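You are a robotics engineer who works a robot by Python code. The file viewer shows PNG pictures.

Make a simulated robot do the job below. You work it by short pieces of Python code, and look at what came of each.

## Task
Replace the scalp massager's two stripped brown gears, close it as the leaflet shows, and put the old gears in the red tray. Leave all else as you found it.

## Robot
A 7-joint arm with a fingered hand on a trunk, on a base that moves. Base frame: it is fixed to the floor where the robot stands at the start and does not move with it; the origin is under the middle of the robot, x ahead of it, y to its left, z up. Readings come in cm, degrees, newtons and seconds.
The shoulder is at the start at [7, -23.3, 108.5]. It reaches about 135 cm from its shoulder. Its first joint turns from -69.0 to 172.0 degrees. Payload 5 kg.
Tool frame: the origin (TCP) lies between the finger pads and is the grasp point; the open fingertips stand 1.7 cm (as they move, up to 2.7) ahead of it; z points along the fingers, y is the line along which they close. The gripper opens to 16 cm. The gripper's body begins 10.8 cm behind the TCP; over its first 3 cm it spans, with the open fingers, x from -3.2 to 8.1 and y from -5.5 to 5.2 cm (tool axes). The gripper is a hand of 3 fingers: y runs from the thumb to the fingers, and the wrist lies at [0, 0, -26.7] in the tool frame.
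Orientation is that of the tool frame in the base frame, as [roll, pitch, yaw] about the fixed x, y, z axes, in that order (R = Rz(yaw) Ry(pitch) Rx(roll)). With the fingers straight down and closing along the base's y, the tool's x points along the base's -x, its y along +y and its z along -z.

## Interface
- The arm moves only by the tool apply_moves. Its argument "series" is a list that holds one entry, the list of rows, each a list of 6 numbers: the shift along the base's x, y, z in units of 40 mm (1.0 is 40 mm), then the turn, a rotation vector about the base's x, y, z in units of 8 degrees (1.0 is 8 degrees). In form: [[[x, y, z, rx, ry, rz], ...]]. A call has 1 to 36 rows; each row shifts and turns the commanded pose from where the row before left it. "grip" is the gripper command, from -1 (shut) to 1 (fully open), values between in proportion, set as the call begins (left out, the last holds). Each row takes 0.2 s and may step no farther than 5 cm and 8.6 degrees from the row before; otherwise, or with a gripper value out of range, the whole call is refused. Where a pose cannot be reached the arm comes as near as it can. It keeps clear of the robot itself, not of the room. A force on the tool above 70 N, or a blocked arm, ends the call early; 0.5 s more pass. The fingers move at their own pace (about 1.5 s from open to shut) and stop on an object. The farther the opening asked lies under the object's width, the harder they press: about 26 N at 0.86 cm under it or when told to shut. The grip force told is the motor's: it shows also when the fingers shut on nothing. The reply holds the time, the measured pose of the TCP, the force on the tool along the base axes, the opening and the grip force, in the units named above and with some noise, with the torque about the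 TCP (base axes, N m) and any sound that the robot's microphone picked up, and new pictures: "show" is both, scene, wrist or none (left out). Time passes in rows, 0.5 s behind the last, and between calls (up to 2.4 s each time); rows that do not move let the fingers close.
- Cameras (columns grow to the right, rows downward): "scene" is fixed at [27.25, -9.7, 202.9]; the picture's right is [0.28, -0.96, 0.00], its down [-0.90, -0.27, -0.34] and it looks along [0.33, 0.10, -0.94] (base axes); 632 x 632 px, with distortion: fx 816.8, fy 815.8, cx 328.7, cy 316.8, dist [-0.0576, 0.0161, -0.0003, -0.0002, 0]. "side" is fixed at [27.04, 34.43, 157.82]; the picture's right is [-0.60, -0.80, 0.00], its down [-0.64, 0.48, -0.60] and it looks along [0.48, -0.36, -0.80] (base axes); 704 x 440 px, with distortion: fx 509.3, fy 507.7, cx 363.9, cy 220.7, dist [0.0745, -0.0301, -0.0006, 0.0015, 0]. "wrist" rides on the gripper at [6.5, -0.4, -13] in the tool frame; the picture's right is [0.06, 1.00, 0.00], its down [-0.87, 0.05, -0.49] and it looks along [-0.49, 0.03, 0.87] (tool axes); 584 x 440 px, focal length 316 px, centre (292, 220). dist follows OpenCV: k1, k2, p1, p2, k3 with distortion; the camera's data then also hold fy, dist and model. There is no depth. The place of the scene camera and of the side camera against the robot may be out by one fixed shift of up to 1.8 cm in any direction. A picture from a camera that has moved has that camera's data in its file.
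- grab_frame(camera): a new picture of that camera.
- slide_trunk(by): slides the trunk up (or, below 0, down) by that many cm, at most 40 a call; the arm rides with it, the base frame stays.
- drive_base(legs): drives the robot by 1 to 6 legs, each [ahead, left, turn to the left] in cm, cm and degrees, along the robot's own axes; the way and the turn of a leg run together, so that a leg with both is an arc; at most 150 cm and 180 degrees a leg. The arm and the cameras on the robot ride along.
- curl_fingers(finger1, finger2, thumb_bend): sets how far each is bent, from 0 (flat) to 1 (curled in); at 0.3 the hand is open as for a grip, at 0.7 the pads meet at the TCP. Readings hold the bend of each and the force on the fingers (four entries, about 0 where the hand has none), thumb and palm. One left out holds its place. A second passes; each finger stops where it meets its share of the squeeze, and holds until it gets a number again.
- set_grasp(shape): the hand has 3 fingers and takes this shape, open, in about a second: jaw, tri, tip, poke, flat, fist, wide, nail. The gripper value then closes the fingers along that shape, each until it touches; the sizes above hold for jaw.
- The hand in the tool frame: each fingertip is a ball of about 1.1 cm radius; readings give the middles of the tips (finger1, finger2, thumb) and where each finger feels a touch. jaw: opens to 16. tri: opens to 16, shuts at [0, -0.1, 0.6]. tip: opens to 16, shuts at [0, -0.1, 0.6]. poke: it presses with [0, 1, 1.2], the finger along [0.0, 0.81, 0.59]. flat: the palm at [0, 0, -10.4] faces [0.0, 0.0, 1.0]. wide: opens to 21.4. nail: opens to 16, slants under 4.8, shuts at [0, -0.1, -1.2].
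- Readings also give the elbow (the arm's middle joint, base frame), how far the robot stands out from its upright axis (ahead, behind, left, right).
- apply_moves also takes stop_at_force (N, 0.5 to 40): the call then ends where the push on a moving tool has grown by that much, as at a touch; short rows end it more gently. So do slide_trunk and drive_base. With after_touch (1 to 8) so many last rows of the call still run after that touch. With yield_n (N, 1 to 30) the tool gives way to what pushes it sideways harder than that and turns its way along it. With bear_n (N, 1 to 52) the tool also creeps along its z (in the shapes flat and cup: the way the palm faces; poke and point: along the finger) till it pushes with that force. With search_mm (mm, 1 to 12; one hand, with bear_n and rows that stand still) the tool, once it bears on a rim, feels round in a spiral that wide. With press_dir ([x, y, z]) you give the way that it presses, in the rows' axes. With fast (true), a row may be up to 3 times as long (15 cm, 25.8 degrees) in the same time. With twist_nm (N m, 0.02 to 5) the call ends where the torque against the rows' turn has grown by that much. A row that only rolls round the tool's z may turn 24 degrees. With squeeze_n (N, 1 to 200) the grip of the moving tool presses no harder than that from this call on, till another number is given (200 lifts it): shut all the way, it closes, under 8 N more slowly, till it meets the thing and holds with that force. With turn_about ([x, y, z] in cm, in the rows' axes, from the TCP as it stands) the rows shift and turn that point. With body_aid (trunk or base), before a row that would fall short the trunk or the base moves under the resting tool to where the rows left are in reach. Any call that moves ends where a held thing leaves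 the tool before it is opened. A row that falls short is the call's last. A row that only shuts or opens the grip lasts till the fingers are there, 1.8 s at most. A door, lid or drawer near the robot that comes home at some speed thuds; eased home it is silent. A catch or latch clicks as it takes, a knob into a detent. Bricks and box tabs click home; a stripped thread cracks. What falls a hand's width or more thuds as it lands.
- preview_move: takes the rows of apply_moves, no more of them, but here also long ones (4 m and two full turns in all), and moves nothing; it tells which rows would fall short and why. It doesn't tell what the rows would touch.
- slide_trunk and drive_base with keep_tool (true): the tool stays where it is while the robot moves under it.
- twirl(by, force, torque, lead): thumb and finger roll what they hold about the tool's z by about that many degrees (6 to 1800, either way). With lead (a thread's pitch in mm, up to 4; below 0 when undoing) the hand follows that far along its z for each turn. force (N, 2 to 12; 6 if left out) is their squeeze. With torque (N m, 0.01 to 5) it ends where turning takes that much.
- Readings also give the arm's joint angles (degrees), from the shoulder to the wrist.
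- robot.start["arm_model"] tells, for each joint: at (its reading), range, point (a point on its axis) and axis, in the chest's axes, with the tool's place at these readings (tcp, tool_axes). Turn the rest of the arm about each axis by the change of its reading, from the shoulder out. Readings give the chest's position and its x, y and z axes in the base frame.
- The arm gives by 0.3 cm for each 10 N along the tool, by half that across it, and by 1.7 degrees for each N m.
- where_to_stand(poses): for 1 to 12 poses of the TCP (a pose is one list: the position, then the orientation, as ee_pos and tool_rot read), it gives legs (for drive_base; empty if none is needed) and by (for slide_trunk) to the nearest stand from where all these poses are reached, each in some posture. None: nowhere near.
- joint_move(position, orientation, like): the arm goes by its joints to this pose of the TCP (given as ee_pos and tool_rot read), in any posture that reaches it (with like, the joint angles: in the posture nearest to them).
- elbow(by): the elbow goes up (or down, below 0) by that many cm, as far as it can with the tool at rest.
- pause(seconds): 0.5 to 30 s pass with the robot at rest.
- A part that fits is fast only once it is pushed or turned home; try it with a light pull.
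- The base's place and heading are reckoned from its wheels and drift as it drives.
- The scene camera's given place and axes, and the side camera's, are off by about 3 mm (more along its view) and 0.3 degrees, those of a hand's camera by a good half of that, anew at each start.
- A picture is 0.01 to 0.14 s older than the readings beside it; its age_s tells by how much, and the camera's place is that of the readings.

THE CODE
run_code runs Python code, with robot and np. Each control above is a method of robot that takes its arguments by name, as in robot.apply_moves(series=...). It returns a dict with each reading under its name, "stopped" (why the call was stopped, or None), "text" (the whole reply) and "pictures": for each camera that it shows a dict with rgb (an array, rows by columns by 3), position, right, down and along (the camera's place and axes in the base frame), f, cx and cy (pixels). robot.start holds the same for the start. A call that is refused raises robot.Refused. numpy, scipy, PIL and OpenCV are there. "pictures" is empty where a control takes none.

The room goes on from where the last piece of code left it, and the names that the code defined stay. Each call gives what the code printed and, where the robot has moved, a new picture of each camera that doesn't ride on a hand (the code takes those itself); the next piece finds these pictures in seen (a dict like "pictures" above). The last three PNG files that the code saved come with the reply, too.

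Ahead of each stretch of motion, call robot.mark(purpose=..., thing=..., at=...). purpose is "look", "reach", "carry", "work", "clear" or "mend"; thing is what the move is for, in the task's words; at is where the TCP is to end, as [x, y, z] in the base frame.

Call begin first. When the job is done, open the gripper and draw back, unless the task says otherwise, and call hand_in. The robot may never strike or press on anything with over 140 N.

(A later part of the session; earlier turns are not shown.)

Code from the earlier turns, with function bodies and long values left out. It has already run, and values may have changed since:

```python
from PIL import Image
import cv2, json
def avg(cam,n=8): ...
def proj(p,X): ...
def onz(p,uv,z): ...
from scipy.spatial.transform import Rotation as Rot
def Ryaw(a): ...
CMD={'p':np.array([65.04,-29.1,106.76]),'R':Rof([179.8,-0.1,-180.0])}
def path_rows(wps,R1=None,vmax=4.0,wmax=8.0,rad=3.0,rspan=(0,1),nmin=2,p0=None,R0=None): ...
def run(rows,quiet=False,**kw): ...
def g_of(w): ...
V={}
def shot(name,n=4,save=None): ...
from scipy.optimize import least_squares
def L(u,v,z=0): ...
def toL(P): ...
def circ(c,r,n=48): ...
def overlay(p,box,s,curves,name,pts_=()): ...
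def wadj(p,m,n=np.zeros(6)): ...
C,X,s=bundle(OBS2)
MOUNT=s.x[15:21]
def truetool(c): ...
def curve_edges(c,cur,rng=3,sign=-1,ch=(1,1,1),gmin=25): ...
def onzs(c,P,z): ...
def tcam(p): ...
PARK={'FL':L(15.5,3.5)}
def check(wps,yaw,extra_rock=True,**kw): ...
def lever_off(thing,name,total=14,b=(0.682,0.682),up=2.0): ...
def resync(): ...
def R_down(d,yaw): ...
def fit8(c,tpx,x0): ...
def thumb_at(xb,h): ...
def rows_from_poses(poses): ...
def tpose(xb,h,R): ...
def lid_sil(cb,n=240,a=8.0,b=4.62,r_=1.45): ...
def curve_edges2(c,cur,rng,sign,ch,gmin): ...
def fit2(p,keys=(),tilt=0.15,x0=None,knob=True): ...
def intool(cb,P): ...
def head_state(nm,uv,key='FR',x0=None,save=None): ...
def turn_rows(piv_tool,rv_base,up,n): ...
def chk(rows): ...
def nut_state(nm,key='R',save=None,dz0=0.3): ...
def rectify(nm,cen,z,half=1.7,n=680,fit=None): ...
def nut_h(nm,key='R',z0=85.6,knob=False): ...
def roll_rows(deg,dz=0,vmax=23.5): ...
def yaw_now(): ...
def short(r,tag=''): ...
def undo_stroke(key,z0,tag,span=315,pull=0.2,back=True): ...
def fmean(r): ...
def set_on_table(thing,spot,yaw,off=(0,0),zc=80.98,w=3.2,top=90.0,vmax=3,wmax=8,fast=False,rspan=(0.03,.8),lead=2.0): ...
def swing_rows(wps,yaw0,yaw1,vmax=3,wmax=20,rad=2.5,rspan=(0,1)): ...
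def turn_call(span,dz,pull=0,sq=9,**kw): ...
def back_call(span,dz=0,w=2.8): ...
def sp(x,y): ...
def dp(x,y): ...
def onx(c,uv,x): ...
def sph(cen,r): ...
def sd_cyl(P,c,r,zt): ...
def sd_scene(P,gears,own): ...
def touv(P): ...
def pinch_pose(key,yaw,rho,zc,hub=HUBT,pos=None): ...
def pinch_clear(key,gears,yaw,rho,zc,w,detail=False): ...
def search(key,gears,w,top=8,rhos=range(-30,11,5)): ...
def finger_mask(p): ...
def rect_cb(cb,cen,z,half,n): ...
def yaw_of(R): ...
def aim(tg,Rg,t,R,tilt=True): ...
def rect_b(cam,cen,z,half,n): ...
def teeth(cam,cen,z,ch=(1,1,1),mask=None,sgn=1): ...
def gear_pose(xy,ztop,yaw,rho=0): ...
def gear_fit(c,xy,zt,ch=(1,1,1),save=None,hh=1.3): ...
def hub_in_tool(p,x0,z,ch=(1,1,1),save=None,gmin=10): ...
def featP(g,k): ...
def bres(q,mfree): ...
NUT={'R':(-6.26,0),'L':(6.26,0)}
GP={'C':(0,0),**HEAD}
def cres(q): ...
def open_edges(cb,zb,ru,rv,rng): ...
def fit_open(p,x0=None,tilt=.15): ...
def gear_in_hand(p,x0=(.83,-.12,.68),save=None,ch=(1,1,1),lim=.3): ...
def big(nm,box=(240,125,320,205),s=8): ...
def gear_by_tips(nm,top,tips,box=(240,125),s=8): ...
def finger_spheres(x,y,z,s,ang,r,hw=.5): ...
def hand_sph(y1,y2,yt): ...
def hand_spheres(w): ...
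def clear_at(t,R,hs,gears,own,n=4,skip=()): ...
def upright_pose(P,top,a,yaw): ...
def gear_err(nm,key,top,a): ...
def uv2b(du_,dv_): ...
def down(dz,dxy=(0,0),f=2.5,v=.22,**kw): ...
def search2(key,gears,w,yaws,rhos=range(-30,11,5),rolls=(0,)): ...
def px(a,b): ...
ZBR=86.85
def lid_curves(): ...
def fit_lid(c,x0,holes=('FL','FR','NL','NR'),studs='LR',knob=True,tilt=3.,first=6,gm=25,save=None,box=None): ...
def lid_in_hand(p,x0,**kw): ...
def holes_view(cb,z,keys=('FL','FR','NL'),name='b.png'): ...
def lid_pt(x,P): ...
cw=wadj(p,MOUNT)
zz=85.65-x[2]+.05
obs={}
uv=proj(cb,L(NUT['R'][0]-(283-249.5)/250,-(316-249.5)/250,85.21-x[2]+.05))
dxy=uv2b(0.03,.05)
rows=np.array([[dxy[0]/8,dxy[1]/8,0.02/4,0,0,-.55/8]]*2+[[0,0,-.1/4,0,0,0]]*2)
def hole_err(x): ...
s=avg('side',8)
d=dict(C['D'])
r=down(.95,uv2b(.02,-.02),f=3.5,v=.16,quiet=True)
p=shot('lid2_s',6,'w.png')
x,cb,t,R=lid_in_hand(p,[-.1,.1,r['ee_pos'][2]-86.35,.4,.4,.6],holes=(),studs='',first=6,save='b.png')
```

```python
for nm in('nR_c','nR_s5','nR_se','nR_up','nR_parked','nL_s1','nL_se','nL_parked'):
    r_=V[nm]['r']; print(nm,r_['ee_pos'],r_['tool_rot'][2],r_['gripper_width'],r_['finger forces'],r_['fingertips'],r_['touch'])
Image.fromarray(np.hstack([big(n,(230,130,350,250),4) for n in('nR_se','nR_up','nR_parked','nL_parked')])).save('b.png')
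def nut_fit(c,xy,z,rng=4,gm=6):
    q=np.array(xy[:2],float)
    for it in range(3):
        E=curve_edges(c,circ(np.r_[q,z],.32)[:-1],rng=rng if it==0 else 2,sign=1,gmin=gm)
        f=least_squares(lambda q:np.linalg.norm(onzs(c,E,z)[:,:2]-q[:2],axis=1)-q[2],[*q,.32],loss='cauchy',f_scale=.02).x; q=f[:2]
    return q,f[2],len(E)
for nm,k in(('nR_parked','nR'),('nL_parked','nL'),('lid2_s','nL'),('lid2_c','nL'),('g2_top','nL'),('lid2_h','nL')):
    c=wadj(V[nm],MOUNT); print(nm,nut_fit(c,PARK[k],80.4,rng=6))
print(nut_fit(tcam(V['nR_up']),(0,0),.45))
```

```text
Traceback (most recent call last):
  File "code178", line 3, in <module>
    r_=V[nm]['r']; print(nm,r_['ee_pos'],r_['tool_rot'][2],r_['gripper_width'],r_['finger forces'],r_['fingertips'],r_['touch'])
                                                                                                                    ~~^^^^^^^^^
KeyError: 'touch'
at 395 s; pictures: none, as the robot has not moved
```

```python
for nm in('nR_c','nR_s5','nR_se','nR_up','nR_parked','nL_s1','nL_se','nL_parked'):
    r_=V[nm]['r']; print(nm,r_['ee_pos'],r_['tool_rot'][2],r_['gripper_width'],r_['finger forces'],r_['fingertips'],r_.get('touch'))
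Image.fromarray(np.hstack([big(n,(230,130,350,250),4) for n in('nR_se','nR_up','nR_parked','nL_parked')])).save('b.png')
def nut_fit(c,xy,z,rng=4,gm=6):
    q=np.array(xy[:2],float)
    for it in range(3):
        E=curve_edges(c,circ(np.r_[q,z],.32)[:-1],rng=rng if it==0 else 2,sign=1,gmin=gm)
        f=least_squares(lambda q:np.linalg.norm(onzs(c,E,z)[:,:2]-q[:2],axis=1)-q[2],[*q,.32],loss='cauchy',f_scale=.02).x; q=f[:2]
    return q,f[2],len(E)
for nm,k in(('nR_parked','nR'),('nL_parked','nL'),('lid2_s','nL'),('lid2_c','nL'),('g2_top','nL'),('lid2_h','nL')):
    c=wadj(V[nm],MOUNT); print(nm,nut_fit(c,PARK[k],80.4,rng=6))
print(nut_fit(tcam(V['nR_up']),(0,0),.45))
```

```text
nR_c [68.32, 20.4, 86.36] -130.3 3.37 [0.1, 0.1, 0.0, 0.0, 0.1, 0.1] [[1.54, 2.69, 0.54], [-1.51, 2.76, 0.75], [0.06, -2.87, 0.38]] None
nR_s5 [68.18, 20.27, 86.34] 124.6 2.87 [0.0, 0.0, 0.0, 0.1, 0.0, 0.1] [[1.45, 2.4, 0.6], [-1.46, 2.35, 0.62], [0.0, -2.64, 0.46]] None
nR_se [68.12, 20.42, 86.53] 79.7 1.24 [4.5, 2.6, 0.0, 0.1, 4.7, 0.0] [[1.46, 1.27, 0.6], [-1.51, 1.11, 0.54], [-0.02, -2.22, 0.46]] [[1.05, 0.69, 0.54], [-0.76, 0.5, 0.57], [-0.08, -1.19, 0.56]]
nR_up [68.25, 20.45, 88.85] 79.6 1.23 [4.5, 2.5, 0.0, 0.0, 4.7, 0.1] [[1.46, 1.27, 0.6], [-1.51, 1.11, 0.54], [-0.02, -2.22, 0.46]] [[0.99, 0.63, 0.59], [-0.87, 0.46, 0.65], [-0.11, -1.2, 0.5]]
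nR_parked [77.51, 24.53, 81.46] 9.8 3.27 [0.1, 0.0, 0.1, 0.1, 0.1, 0.0] [[1.47, 2.78, 0.58], [-1.48, 2.71, 0.62], [0.0, -2.78, 0.38]] None
nL_s1 [65.83, 32.97, 86.21] 124.7 2.69 [0.0, 0.0, 0.0, 0.0, 0.0, 0.1] [[1.49, 2.34, 0.74], [-1.43, 2.31, 0.69], [0.05, -2.61, 0.51]] None
nL_se [65.93, 32.79, 86.58] 79.5 1.26 [4.4, 2.9, 0.0, 0.0, 4.8, 0.0] [[1.53, 1.34, 0.72], [-1.51, 1.13, 0.55], [0.0, -2.24, 0.4]] [[0.97, 0.67, 0.65], [-0.77, 0.7, 0.57], [-0.22, -1.2, 0.48]]
nL_parked [76.42, 32.47, 81.33] 9.6 3.0 [0.1, 0.1, 0.0, 0.1, 0.1, 0.0] [[1.52, 2.67, 0.82], [-1.53, 2.59, 0.59], [0.01, -2.72, 0.46]] None
nR_parked (array([77.85112467, 24.87439648]), np.float64(0.30925855665394075), 35)
nL_parked (array([76.22086586, 32.57970288]), np.float64(0.3318519643515097), 48)
lid2_s (array([76.29918865, 32.74515722]), np.float64(0.32636721778471167), 43)
lid2_c (array([76.41362575, 32.75193969]), np.float64(0.32640275593063706), 41)
g2_top (array([76.38806973, 32.63412873]), np.float64(0.32611811030808385), 48)
lid2_h (array([76.19299549, 32.6572393 ]), np.float64(0.31916599875236285), 48)
(array([-0.07401191, -0.10093404]), np.float64(0.33583936859583624), 47)
at 395 s; pictures: b.png
```

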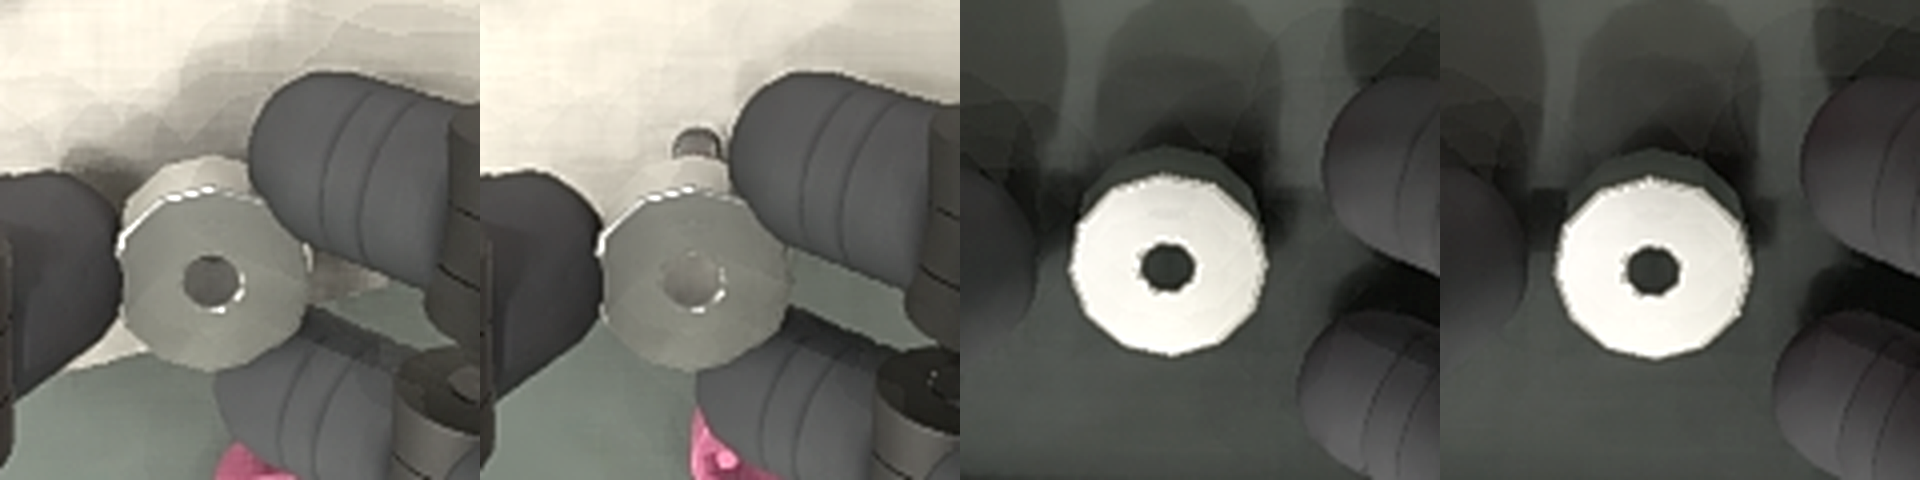

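```python
resync()
robot.mark(purpose='clear',thing='white lid',at=(CMD['p']+[0,0,2.5]).tolist())
r=run([[0]*6]+[[0,0,z/4,0,0,0] for z in(.3,.7,.9)],grip=g_of(2.3),quiet=True); short(r,'up')
NRp=np.array([77.85,24.85])
robot.mark(purpose='reach',thing='right thumb nut',at=[77.85,24.85,81.05])
p0=CMD['p']
rows,_,_=path_rows([p0+[1.2,-.2,.9],np.r_[NRp-[2,-.3],88.3],np.r_[NRp,86],np.r_[NRp,83.2]],Ryaw(190),vmax=2.8,rad=2.5,rspan=(.05,.7)); chk(rows); print(len(rows))
r=run(rows,grip=g_of(3.1),quiet=True); short(r,'hover')
p=shot('nR2_h',4,'w.png'); c=wadj(p,MOUNT); q,rb,n=nut_fit(c,NRp,80.42); t,R=truetool(c); print(q,rb,n,t, R.inv().apply(np.r_[q,80.42]-t))
```

```text
up 397.3 [66.04, 27.15, 88.16] -23.7 Tz 0.0 w 2.28 ff [0.1, 0.0, 0.0] [] 
9
hover 399.5 [78.06, 24.77, 83.16] 10.1 Tz 0.0 w 3.07 ff [0.0, 0.0, 0.1] [] 
[77.90381656 24.74439586] 0.2721405875860964 32 [78.02925414 24.86495634 83.12991139] [-0.1477999   0.10493344  2.70943414]
at 400 s; pictures: scene, side, w.png
```

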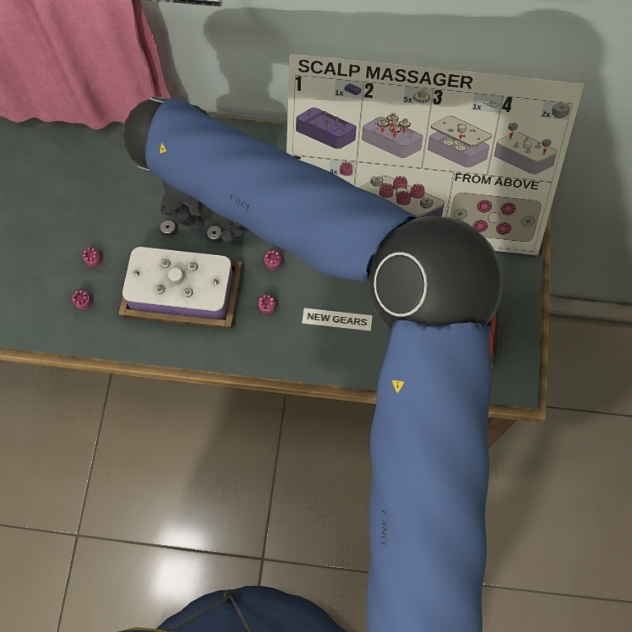

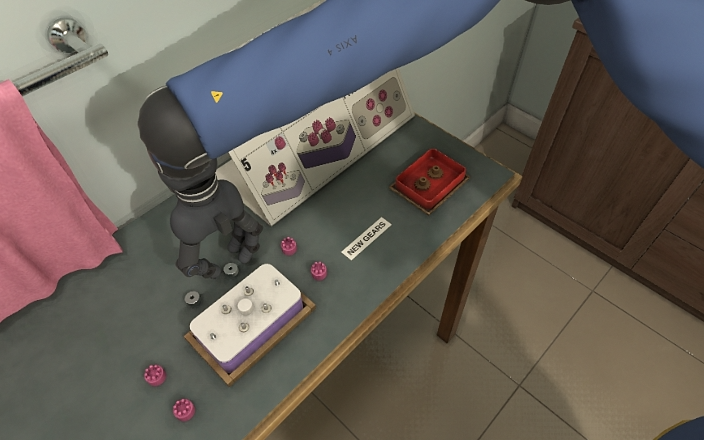

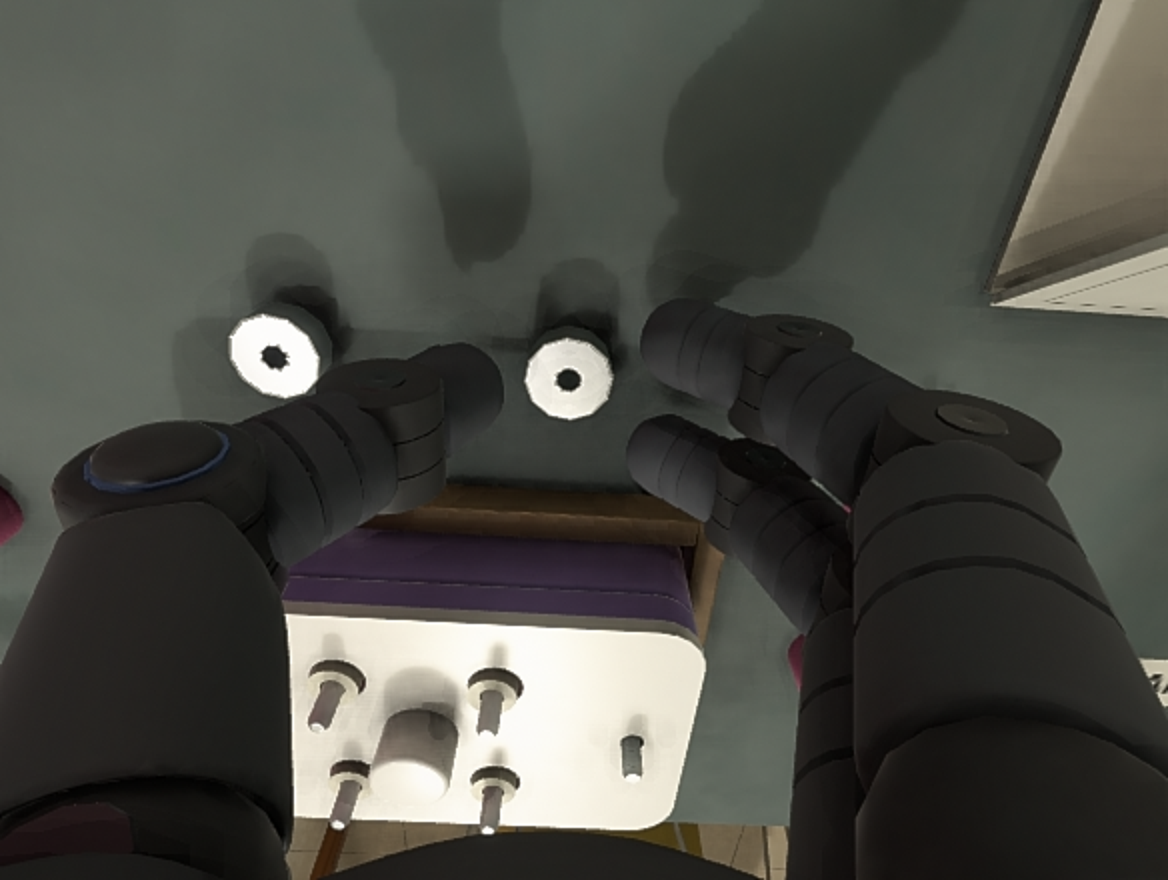

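```python
def descend(dlt,prof=(.2,.3,.25,.15,.1),**kw):
    rows=np.zeros((len(prof),6)); rows[:,2]=dlt[2]*np.array(prof)/4; rows[:2,:2]=np.array(dlt[:2])/8
    return run(rows,quiet=True,**kw)
dlt=R.apply([-.148,.105,0]); dlt[2]=-2.1
r=descend(dlt); short(r,'down'); print(r['ft_force'])
p=shot('nR2_p',3); c=wadj(p,MOUNT); q,rb,n=nut_fit(c,q,80.42); t,R=truetool(c); k=R.inv().apply(np.r_[q,80.42]-t); print(q,rb,n,np.round(k,2))
if np.abs(k[:2]).max()<.2 and max(r['finger forces'])<1.5:
    r=run(np.zeros((5,6)),grip=-1,squeeze_n=9,quiet=True); short(r,'close'); print(r['touch'],r['fingertips'])
p=shot('nR2_g',3); Image.fromarray(np.hstack([big(n,(230,130,350,250),5) for n in('nR2_p','nR2_g','nR_up')])).save('b.png')
print(nut_fit(tcam(p),(0,0),.62))
```

```text
down 400.9 [77.97, 24.74, 81.11] 10.1 Tz -0.04 w 3.07 ff [0.0, 0.1, 0.0] [] 
[-1.1, 0.3, -0.3]
[78.07551124 24.61040118] 0.3993288142987888 15 [0.1  0.19 0.66]
close 402.8 [77.97, 24.74, 81.12] 10.1 Tz -0.01 w 1.37 ff [2.6, 2.5, 5.6] ['mean force: [-0.05, 0.22, -0.08]'] 
[[0.78, 0.72, 0.57], [-0.93, 1.31, 0.52], [0.02, -0.75, 0.52]] [[1.53, 1.28, 0.66], [-1.48, 1.93, 0.62], [0.03, -1.81, 0.44]]
(array([0.05769055, 0.00441258]), np.float64(0.3588082842344754), 23)
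at 403 s; pictures: scene, side, b.png
```

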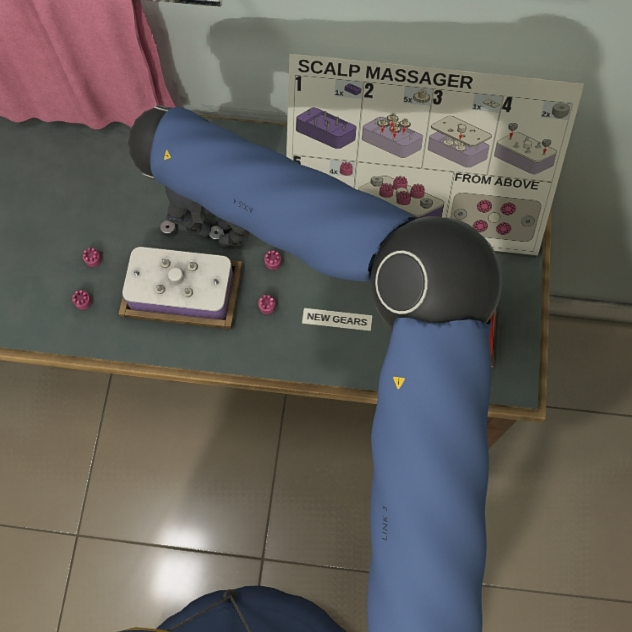

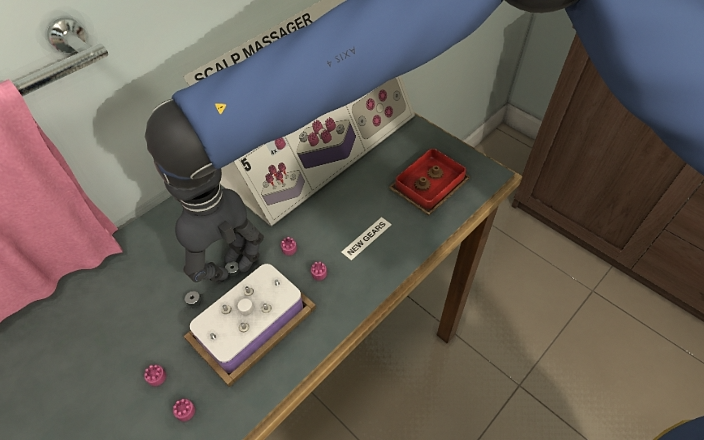

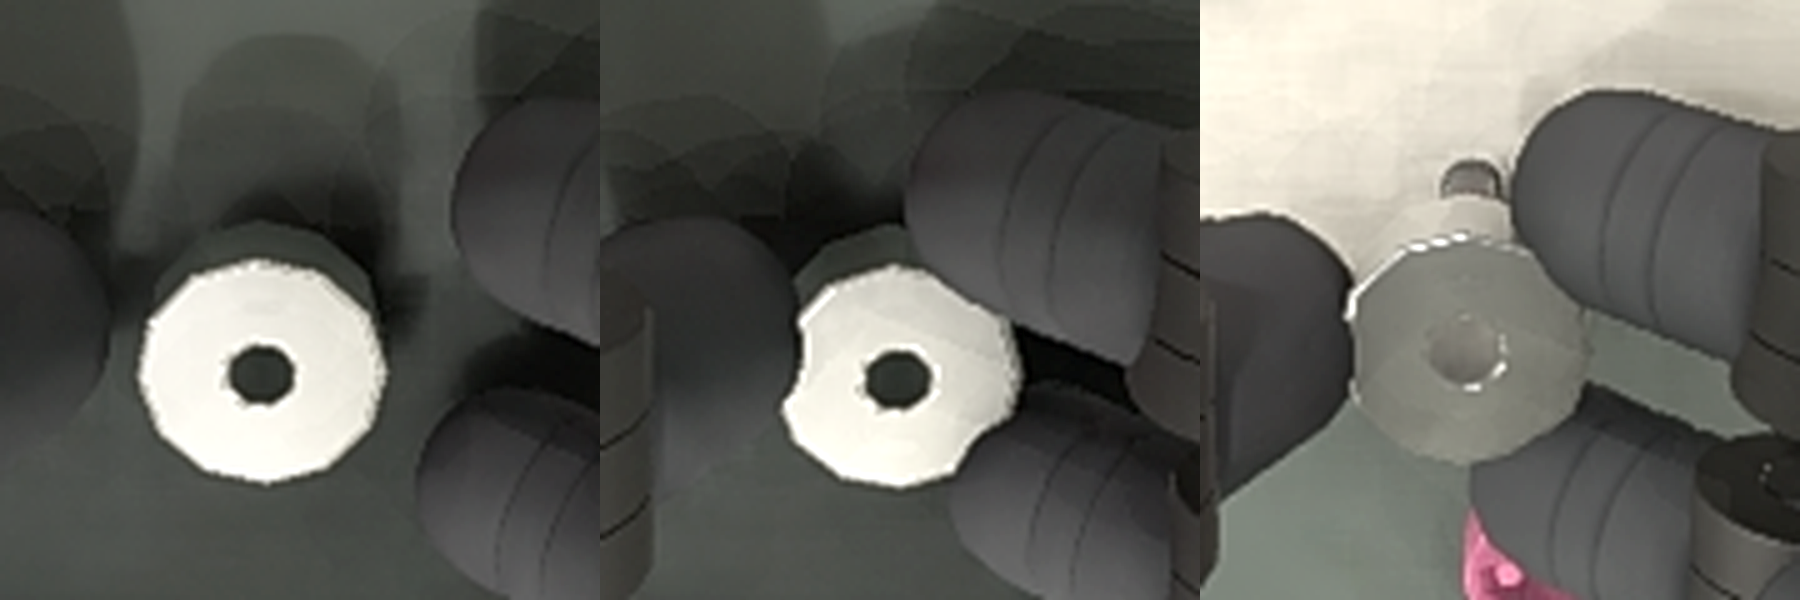

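```python
def bore_px(p,uv0,rad=9):
    "centre of the dark bore in a bright top"
    f=p['rgb'].astype(float).mean(2); uv=np.array(uv0,float)
    for it in range(4):
        ys,xs=np.mgrid[int(uv[1])-14:int(uv[1])+15,int(uv[0])-14:int(uv[0])+15]; g=f[ys,xs]; rr=np.hypot(xs-uv[0],(ys-uv[1])/.9)
        hi=np.median(g[(rr>rad)&(rr<rad+4)]); lo=np.median(g[rr<3]); w=np.clip((hi*.85+lo*.15-g)/((hi-lo)*.7),0,1)*(rr<rad)
        uv=np.array([(w*xs).sum(),(w*ys).sum()])/w.sum()
    return uv
uv=bore_px(V['nR2_g'],(289,205.5)); NT=onz(tcam(V['nR2_g']),uv,.64); print(uv,NT, onz(tcam(V['nR2_p']),bore_px(V['nR2_p'],(282,204.5)),.64))
XBL=np.array([-.17,.13,.05,0,0,.1])
R260=Ryaw(260); stud=L(*NUT['R'],85.21)+XBL[:3]
tg=stud+[0,0,.45+1.35]-R260.apply(NT); print(tg)
robot.mark(purpose='carry',thing='right thumb nut onto its stud',at=(tg-[0,0,1.05]).tolist())
p0=CMD['p']+[0,0,.53]
rows=swing_rows([np.r_[p0[:2],88.6],np.r_[tg[:2],88.9],tg],190,260,vmax=2.2,wmax=8.3,rad=2.5,rspan=(.25,.92))
rows[:,2]-=0; rows=np.r_[[[0,0,z/4,0,0,0] for z in(.1,.2)],rows]; rows[2:5,2]-=.1/4
chk(rows); print(len(rows),CMD['p']+rows[:,:3].sum(0)*4)
```

```text
[289.06794325 205.55971908] [-0.44263797  0.23680727  0.64      ] [-0.40768131 -0.11858075  0.64      ]
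[67.81138812 21.20131908 87.7       ]
19 [67.81138812 21.20131908 87.7       ]
at 403 s; pictures: scene, side
```

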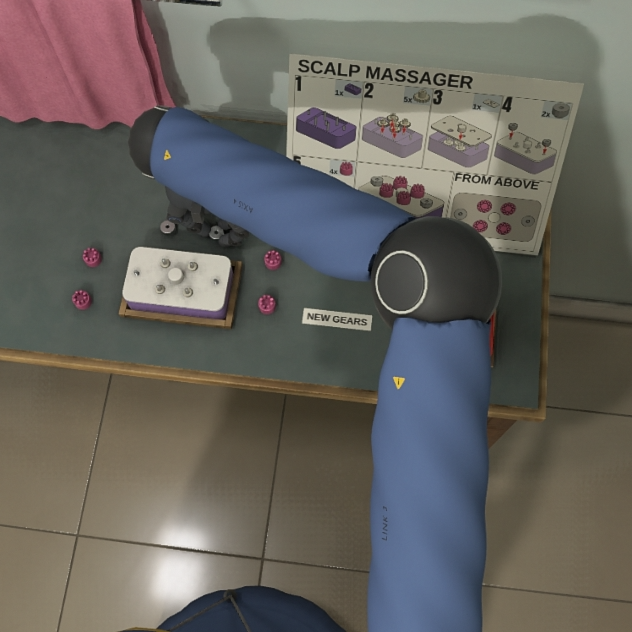

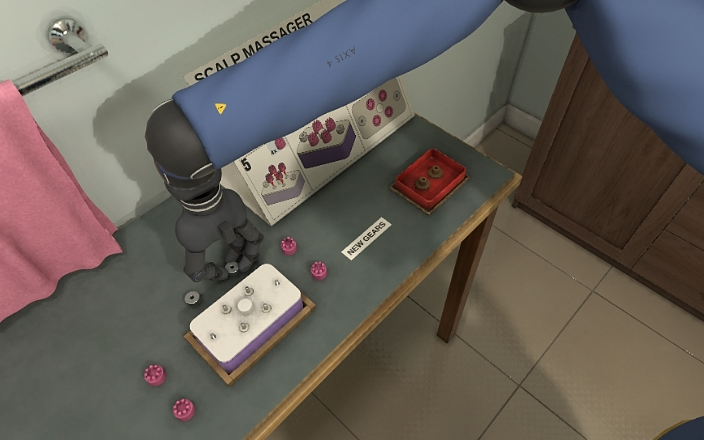

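```python
def poly_fit(c,q,z,r0=1.16,ph0=None,sign=-1,gm=15,rng=4,sel=None):
    "12-gon outline of a nut's top: centre, apothem"
    q=np.array(q[:2],float)
    for it in range(3):
        E=curve_edges(c,circ(np.r_[q,z],r0)[:-1],rng=rng if it==0 else 2.5,sign=sign,gmin=gm); P=onzs(c,E,z)[:,:2]
        if sel is not None: P=P[sel(np.degrees(np.arctan2(*(P-q).T[::-1])))]
        def res(a):
            d=P-a[:2]; th=np.arctan2(d[:,1],d[:,0])-a[3]; th=(th+np.pi/12)%(np.pi/6)-np.pi/12
            return np.linalg.norm(d,axis=1)*np.cos(th)-a[2]
        f=min((least_squares(res,[*q,r0,ph],loss='cauchy',f_scale=.02) for ph in np.radians([0,10,20])),key=lambda f:f.cost); q=f.x[:2]
    return q,f.x[2],np.degrees(f.x[3])%30,len(P)
rays=[]
for nm in('nL_parked','lid2_s','lid2_c','g2_top','g2_e','gN_5','lid2_h','lid2_p','nR2_h','nR2_p'):
    c=wadj(V[nm],MOUNT); 
    try:
        q,a,ph,n=poly_fit(c,(76.3,32.68),80.42,rng=6); d=(c['position'][:2]-q)/(c['position'][2]-80.42); rays.append((q,d)); print(nm,np.round(q,2),round(a,3),round(ph,1),n,np.round(d,2))
    except Exception as e: print(nm,e)
A=np.vstack([np.c_[np.eye(2),-d] for q,d in rays]); b=np.concatenate([q for q,d in rays]); s_=np.linalg.lstsq(A,b,rcond=None)[0]; print(s_[:2],80.42+s_[2])
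for nm in('nR_parked','nR2_h','nR2_p'):
    c=wadj(V[nm],MOUNT); print(nm,poly_fit(c,(77.7,24.75),80.42,rng=8),truetool(c)[0])
c=tcam(V['nR2_p']); overlay(c,(240,160,330,250),10,[(circ(np.r_[-.41,-.12,.64],1.16),1),(circ(np.r_[-.41,-.12,.64+1.35],1.16),2)],'b.png')
```

```text
nL_parked [76.24 32.57] 1.168 30.0 48 [0.46 0.08]
lid2_s [76.3  32.73] 1.173 28.5 28 [-0.24 -0.43]
lid2_c [76.41 32.75] 1.175 28.4 28 [-0.19 -0.37]
g2_top [76.38 32.62] 1.166 1.0 48 [-0.32 -0.46]
g2_e [76.43 32.78] 1.172 28.6 31 [-0.36 -0.53]
gN_5 [76.39 32.71] 1.175 28.5 48 [-0.32 -0.47]
lid2_h [76.21 32.65] 1.167 29.7 48 [ 0.79 -0.27]
lid2_p [76.18 32.69] 1.177 28.8 48 [ 0.92 -0.33]
nR2_h [76.25 32.6 ] 1.136 29.4 48 [ 0.52 -0.42]
nR2_p [76.26 32.59] 1.128 29.5 42 [ 0.58 -0.49]
[76.33576388 32.6092753 ] 80.58501931848534
nR_parked (array([77.39321871, 24.7388777 ]), np.float64(1.1714380745404855), np.float64(0.8395337463078149), 48) [77.54666749 24.61355305 81.4024804 ]
nR2_h (array([77.49237119, 24.82944152]), np.float64(1.1622280176805602), np.float64(0.6408446043927696), 48) [78.02925414 24.86495634 83.12991139]
nR2_p (array([77.51082782, 24.81439517]), np.float64(1.1659003231548255), np.float64(1.2229973476964802), 48) [77.94397582 24.77734459 81.08150217]
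at 403 s; pictures: b.png
```

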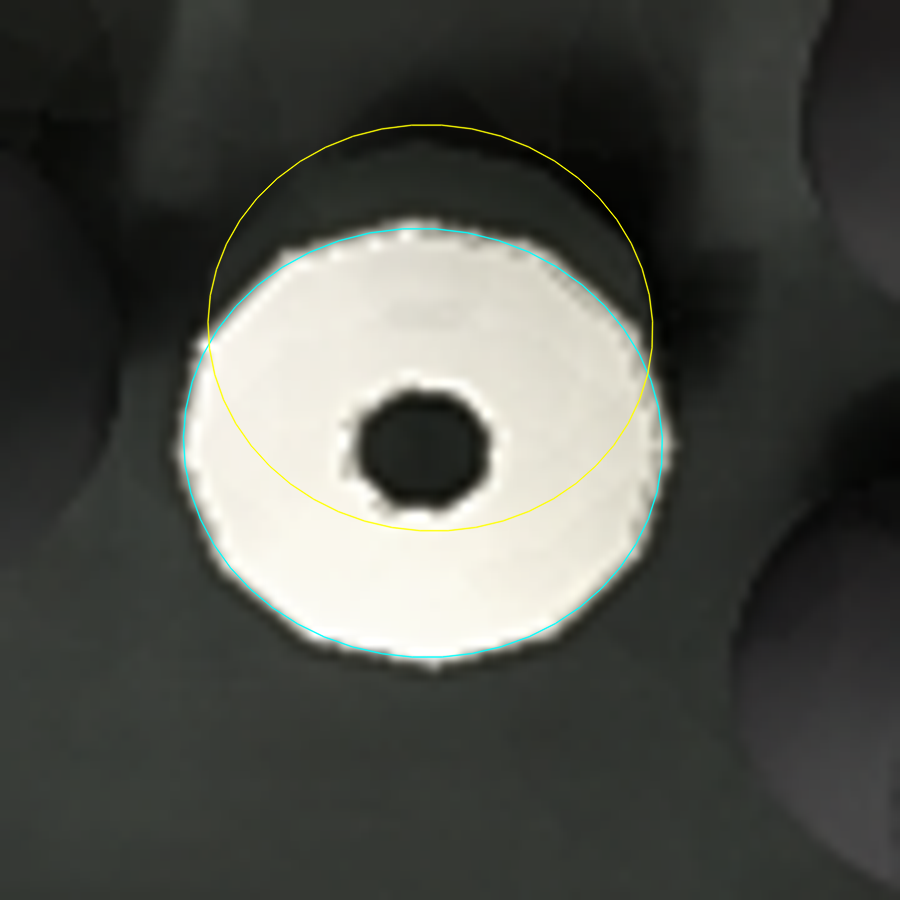

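```python
NT=onz(tcam(V['nR2_g']),uv,.52); print(NT)
tg=stud+[0,0,.5+1.4]-R260.apply(NT); print(tg)
p0=CMD['p']+[0,0,.3]
rows=swing_rows([np.r_[p0[:2],88.3],np.r_[tg[:2],88.6],tg-[0,0,.3]],190,260,vmax=2.2,wmax=8.3,rad=2.5,rspan=(.25,.92))
rows=np.r_[[[0,0,z/4,0,0,0] for z in(.1,.2)],rows]
chk(rows); print(len(rows),CMD['p']+rows[:,:3].sum(0)*4)
r=run(rows,quiet=True); short(r,'hover'); print(r['touch'],r['fingertips'])
p=shot('nR2_c',6,'w.png')
x,cb,q=fit_lid(wadj(p,MOUNT),XBL,holes=(),studs='',tilt=.3,save='b.png'); t,R=truetool(cb); print(np.round(x,2),q,t)
```

```text
[-0.38208176  0.23425593  0.52      ]
[67.80338522 21.14123981 87.68      ]
19 [67.80338522 21.14123981 87.68      ]
hover 406.8 [67.93, 20.98, 87.77] 80.3 Tz 0.0 w 1.22 ff [2.7, 3.1, 5.5] [] 
[[0.83, 0.83, 0.64], [-0.9, 1.24, 0.62], [0.02, -0.82, 0.48]] [[1.53, 1.28, 0.66], [-1.55, 1.75, 0.57], [-0.03, -1.82, 0.45]]
[-0.23 -0.15  0.07 -0.04 -0.2   0.05] 0.9695121951219512 [68.11382804 21.23685382 87.70470899]
at 407 s; pictures: scene, side, w.png, b.png
```

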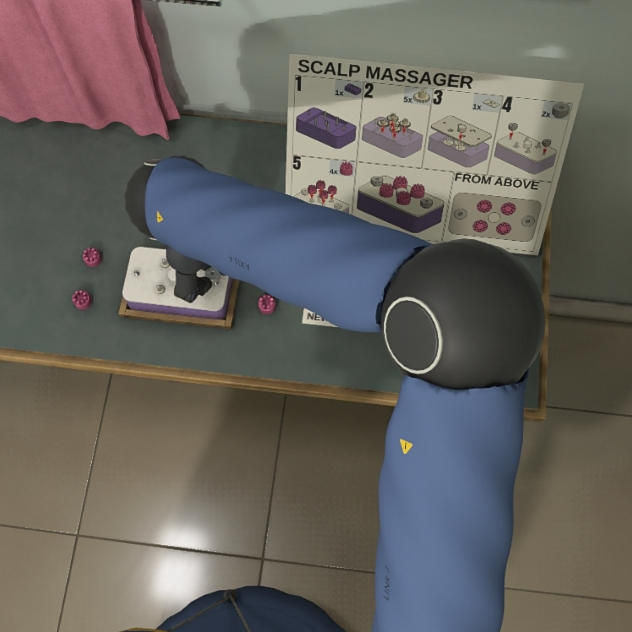

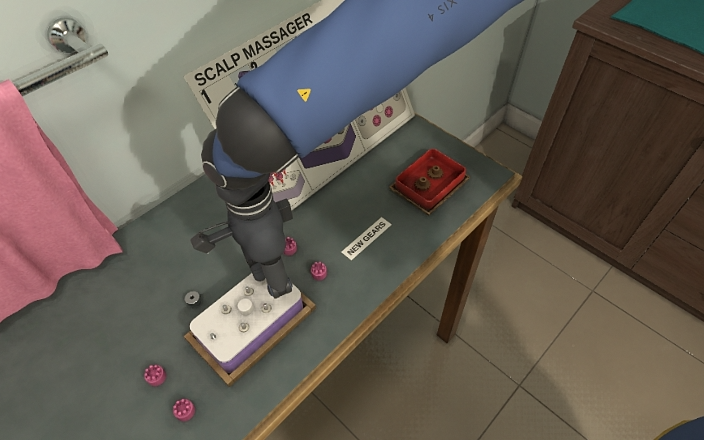

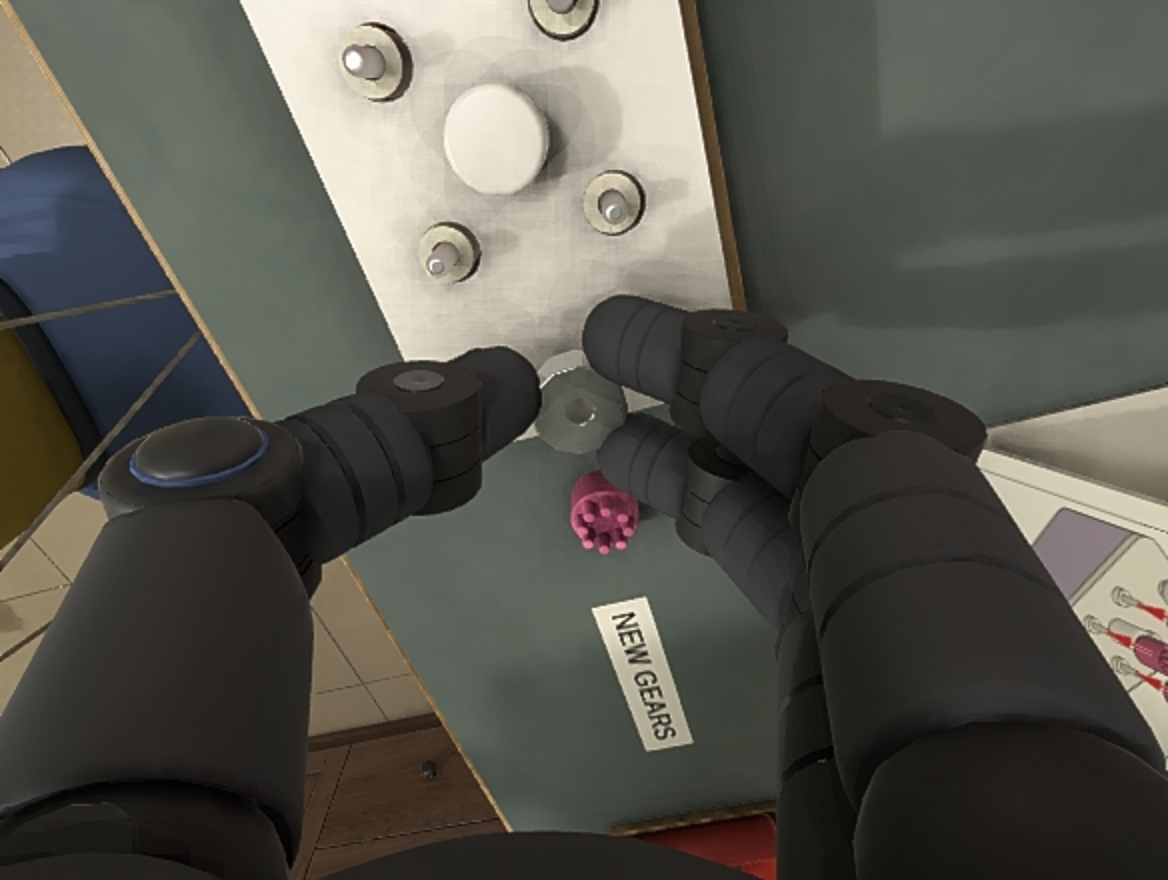

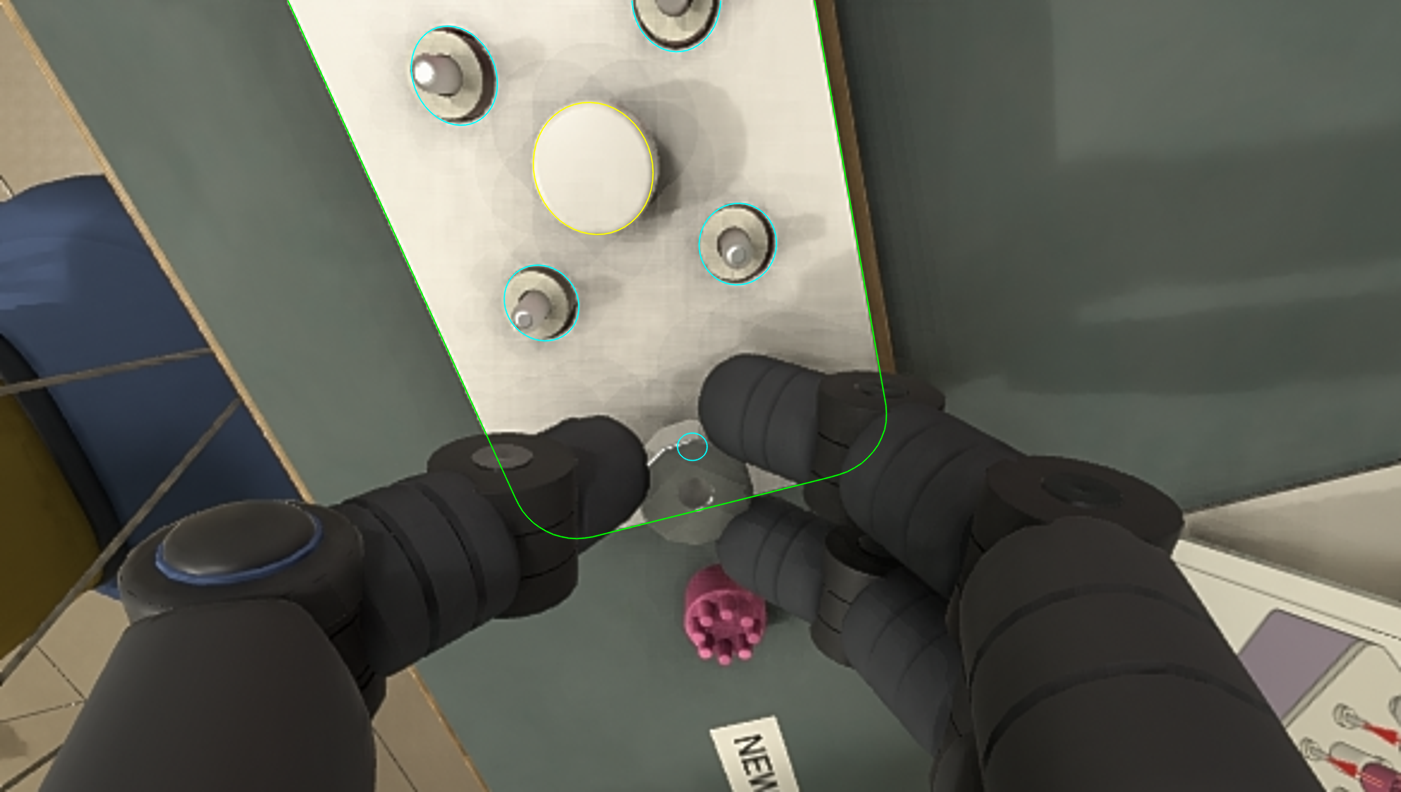

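```python
x,cb,q=fit_lid(wadj(p,MOUNT),x,holes=('FL','FR','NL','NR'),studs='',tilt=.3,knob=False,first=2); t,R=truetool(cb); print(np.round(x,2),q,t)
holes_view(cb,85.65,('FR','NR','NL'))
c=tcam(p); print(nut_fit(c,NT,.52,rng=3))
im=big('nR2_c',(255,165,325,235),12)
for P,col in((circ(NT,.33),(0,255,255)),(circ(NT,1.18),(0,255,255)),(circ(NT+[0,0,1.1],1.18),(255,255,0))):
    uvv=(proj(c,P)+.5-[255,165])*12; cv2.polylines(im,[np.round(uvv*16).astype(np.int32)],False,col,1,cv2.LINE_AA,4)
Image.fromarray(im).save('c.png')
print('stud top in tool',np.round(intool(cb,L(*NUT['R'],85.21)),2),R.inv().apply([0,0,-1]))
```

```text
[-0.26 -0.14  0.08 -0.1  -0.6   0.1 ] 0.9722222222222222 [68.14793325 21.21857854 87.68529462]
(array([-0.36735586,  0.2235335 ]), np.float64(0.3252338501545371), 48)
stud top in tool [-0.61  0.13  2.47] [9.18430998e-04 1.16625917e-02 9.99931568e-01]
at 407 s; pictures: b.png, c.png
```

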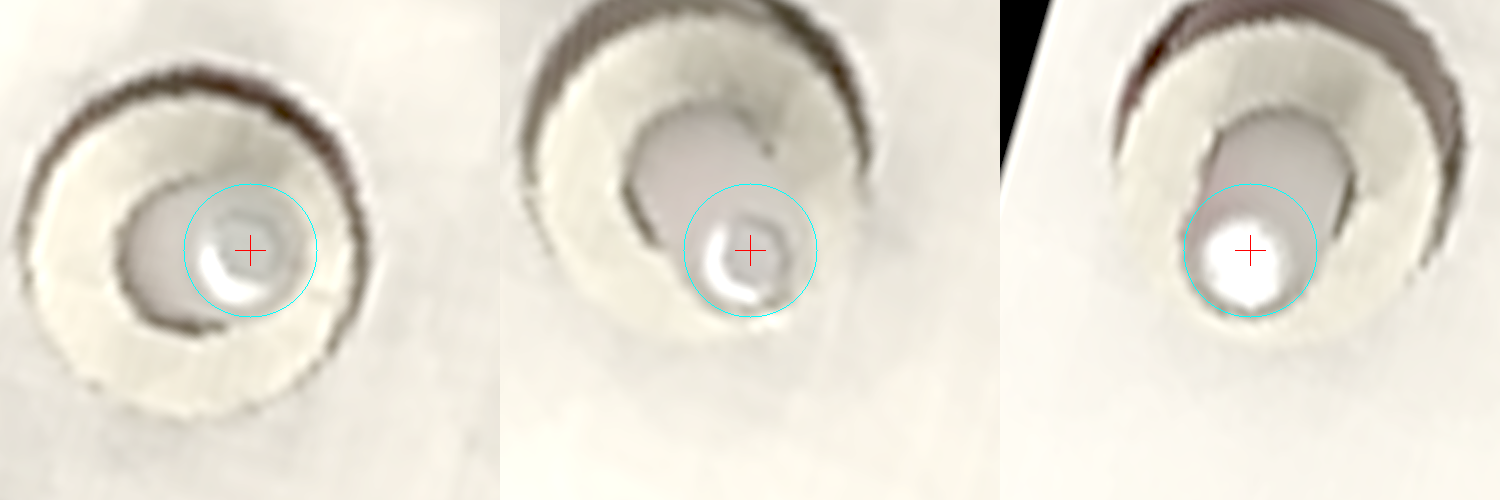

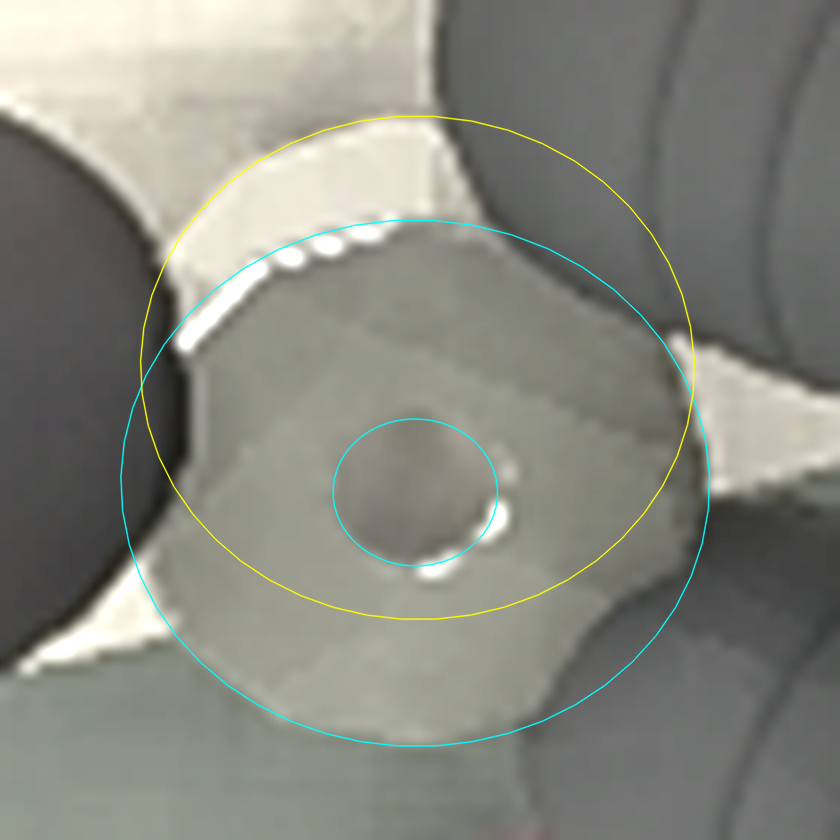

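```python
NT=np.array([-.372,.227,.52])
st=intool(cb,L(NUT['R'][0],-.02,85.21)); dlt=R.apply(st-NT); print(dlt)
rows=np.array([[dlt[0]/8,dlt[1]/8,-.1/4,0,0,0],[dlt[0]/8,dlt[1]/8,-.15/4,0,0,0],[0,0,-.12/4,0,0,0]])
r=run(rows,quiet=True); short(r,'shift')
def body_now(nm,x0,**kw):
    x,cb,q=fit_lid(wadj(V[nm],MOUNT),x0,studs='',tilt=.3,knob=False,first=4,**kw); t,R=truetool(cb); return x,cb,t,R
p=shot('nR2_d',5); x,cb,t,R=body_now('nR2_d',x); st=intool(cb,L(NUT['R'][0],-.02,85.21)); q=nut_fit(tcam(p),NT,.52,rng=3)[0]
print(np.round(x,2),'stud',np.round(st,2),'nut',np.round(q,2)); dlt=R.apply(st-np.r_[q,.52]); print(dlt)
```

```text
[-0.18389056 -0.22294972 -1.95302446]
shift 407.9 [67.79, 20.8, 87.3] 80.1 Tz -0.03 w 1.22 ff [2.7, 3.1, 5.6] [] 
[-0.16 -0.09  0.04 -0.01 -0.74 -0.03] stud [-0.37  0.21  2.05] nut [-0.36  0.23]
[-0.03838716 -0.00339584 -1.53163724]
at 408 s; pictures: scene, side
```

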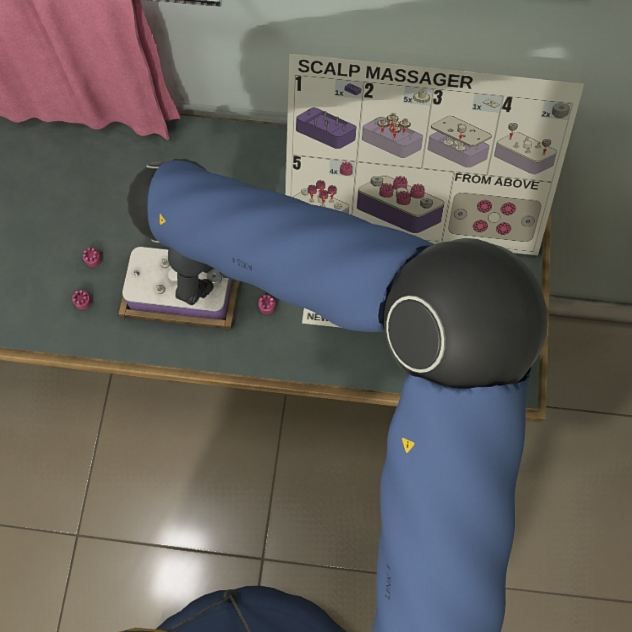

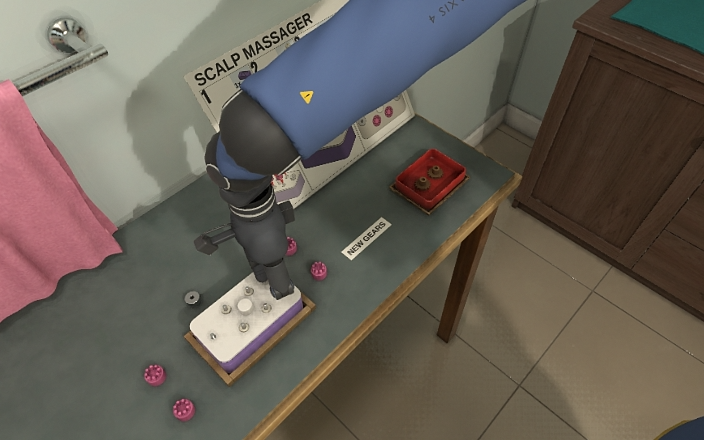

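```python
r=down(1.0,dlt[:2]*.6,f=3,v=.14,quiet=True); short(r,'down'); print(r['touch'],r['ft_force'],CMD['p'])
p=shot('nR2_e',5); x,cb,t,R=body_now('nR2_e',x); st=intool(cb,L(NUT['R'][0],-.02,85.21)); q=nut_fit(tcam(p),NT,.52,rng=3)[0]
print(np.round(x,2),'stud',np.round(st,2),'nut',np.round(q,2),t)
Image.fromarray(np.hstack([big(n,(255,165,325,235),8) for n in('nR2_d','nR2_e')])).save('b.png')
```

```text
down 410.1 [67.88, 20.81, 86.54] 80.1 Tz -0.02 w 1.1 ff [3.8, 4.4, 6.2] ["stopped in row 8: the force on the tool changed by as much as was asked; the commanded pose now lies on the row's line, as far along as the tool got"] stopped in row 8: the force on the tool changed by as much as was asked; the commanded pose now lies on the row's line, as far along as the tool got
[[0.75, 0.81, 0.53], [-0.9, 1.2, 0.63], [0.03, -0.77, 0.45]] [1.2, 0.4, 0.5] [67.59646235 20.91625259 86.525     ]
[-0.11 -0.08  0.07 -0.08 -0.96  0.07] stud [-0.38  0.21  1.27] nut [-0.38  0.23] [67.99675489 20.99577611 86.48152219]
at 410 s; pictures: scene, side, b.png
```

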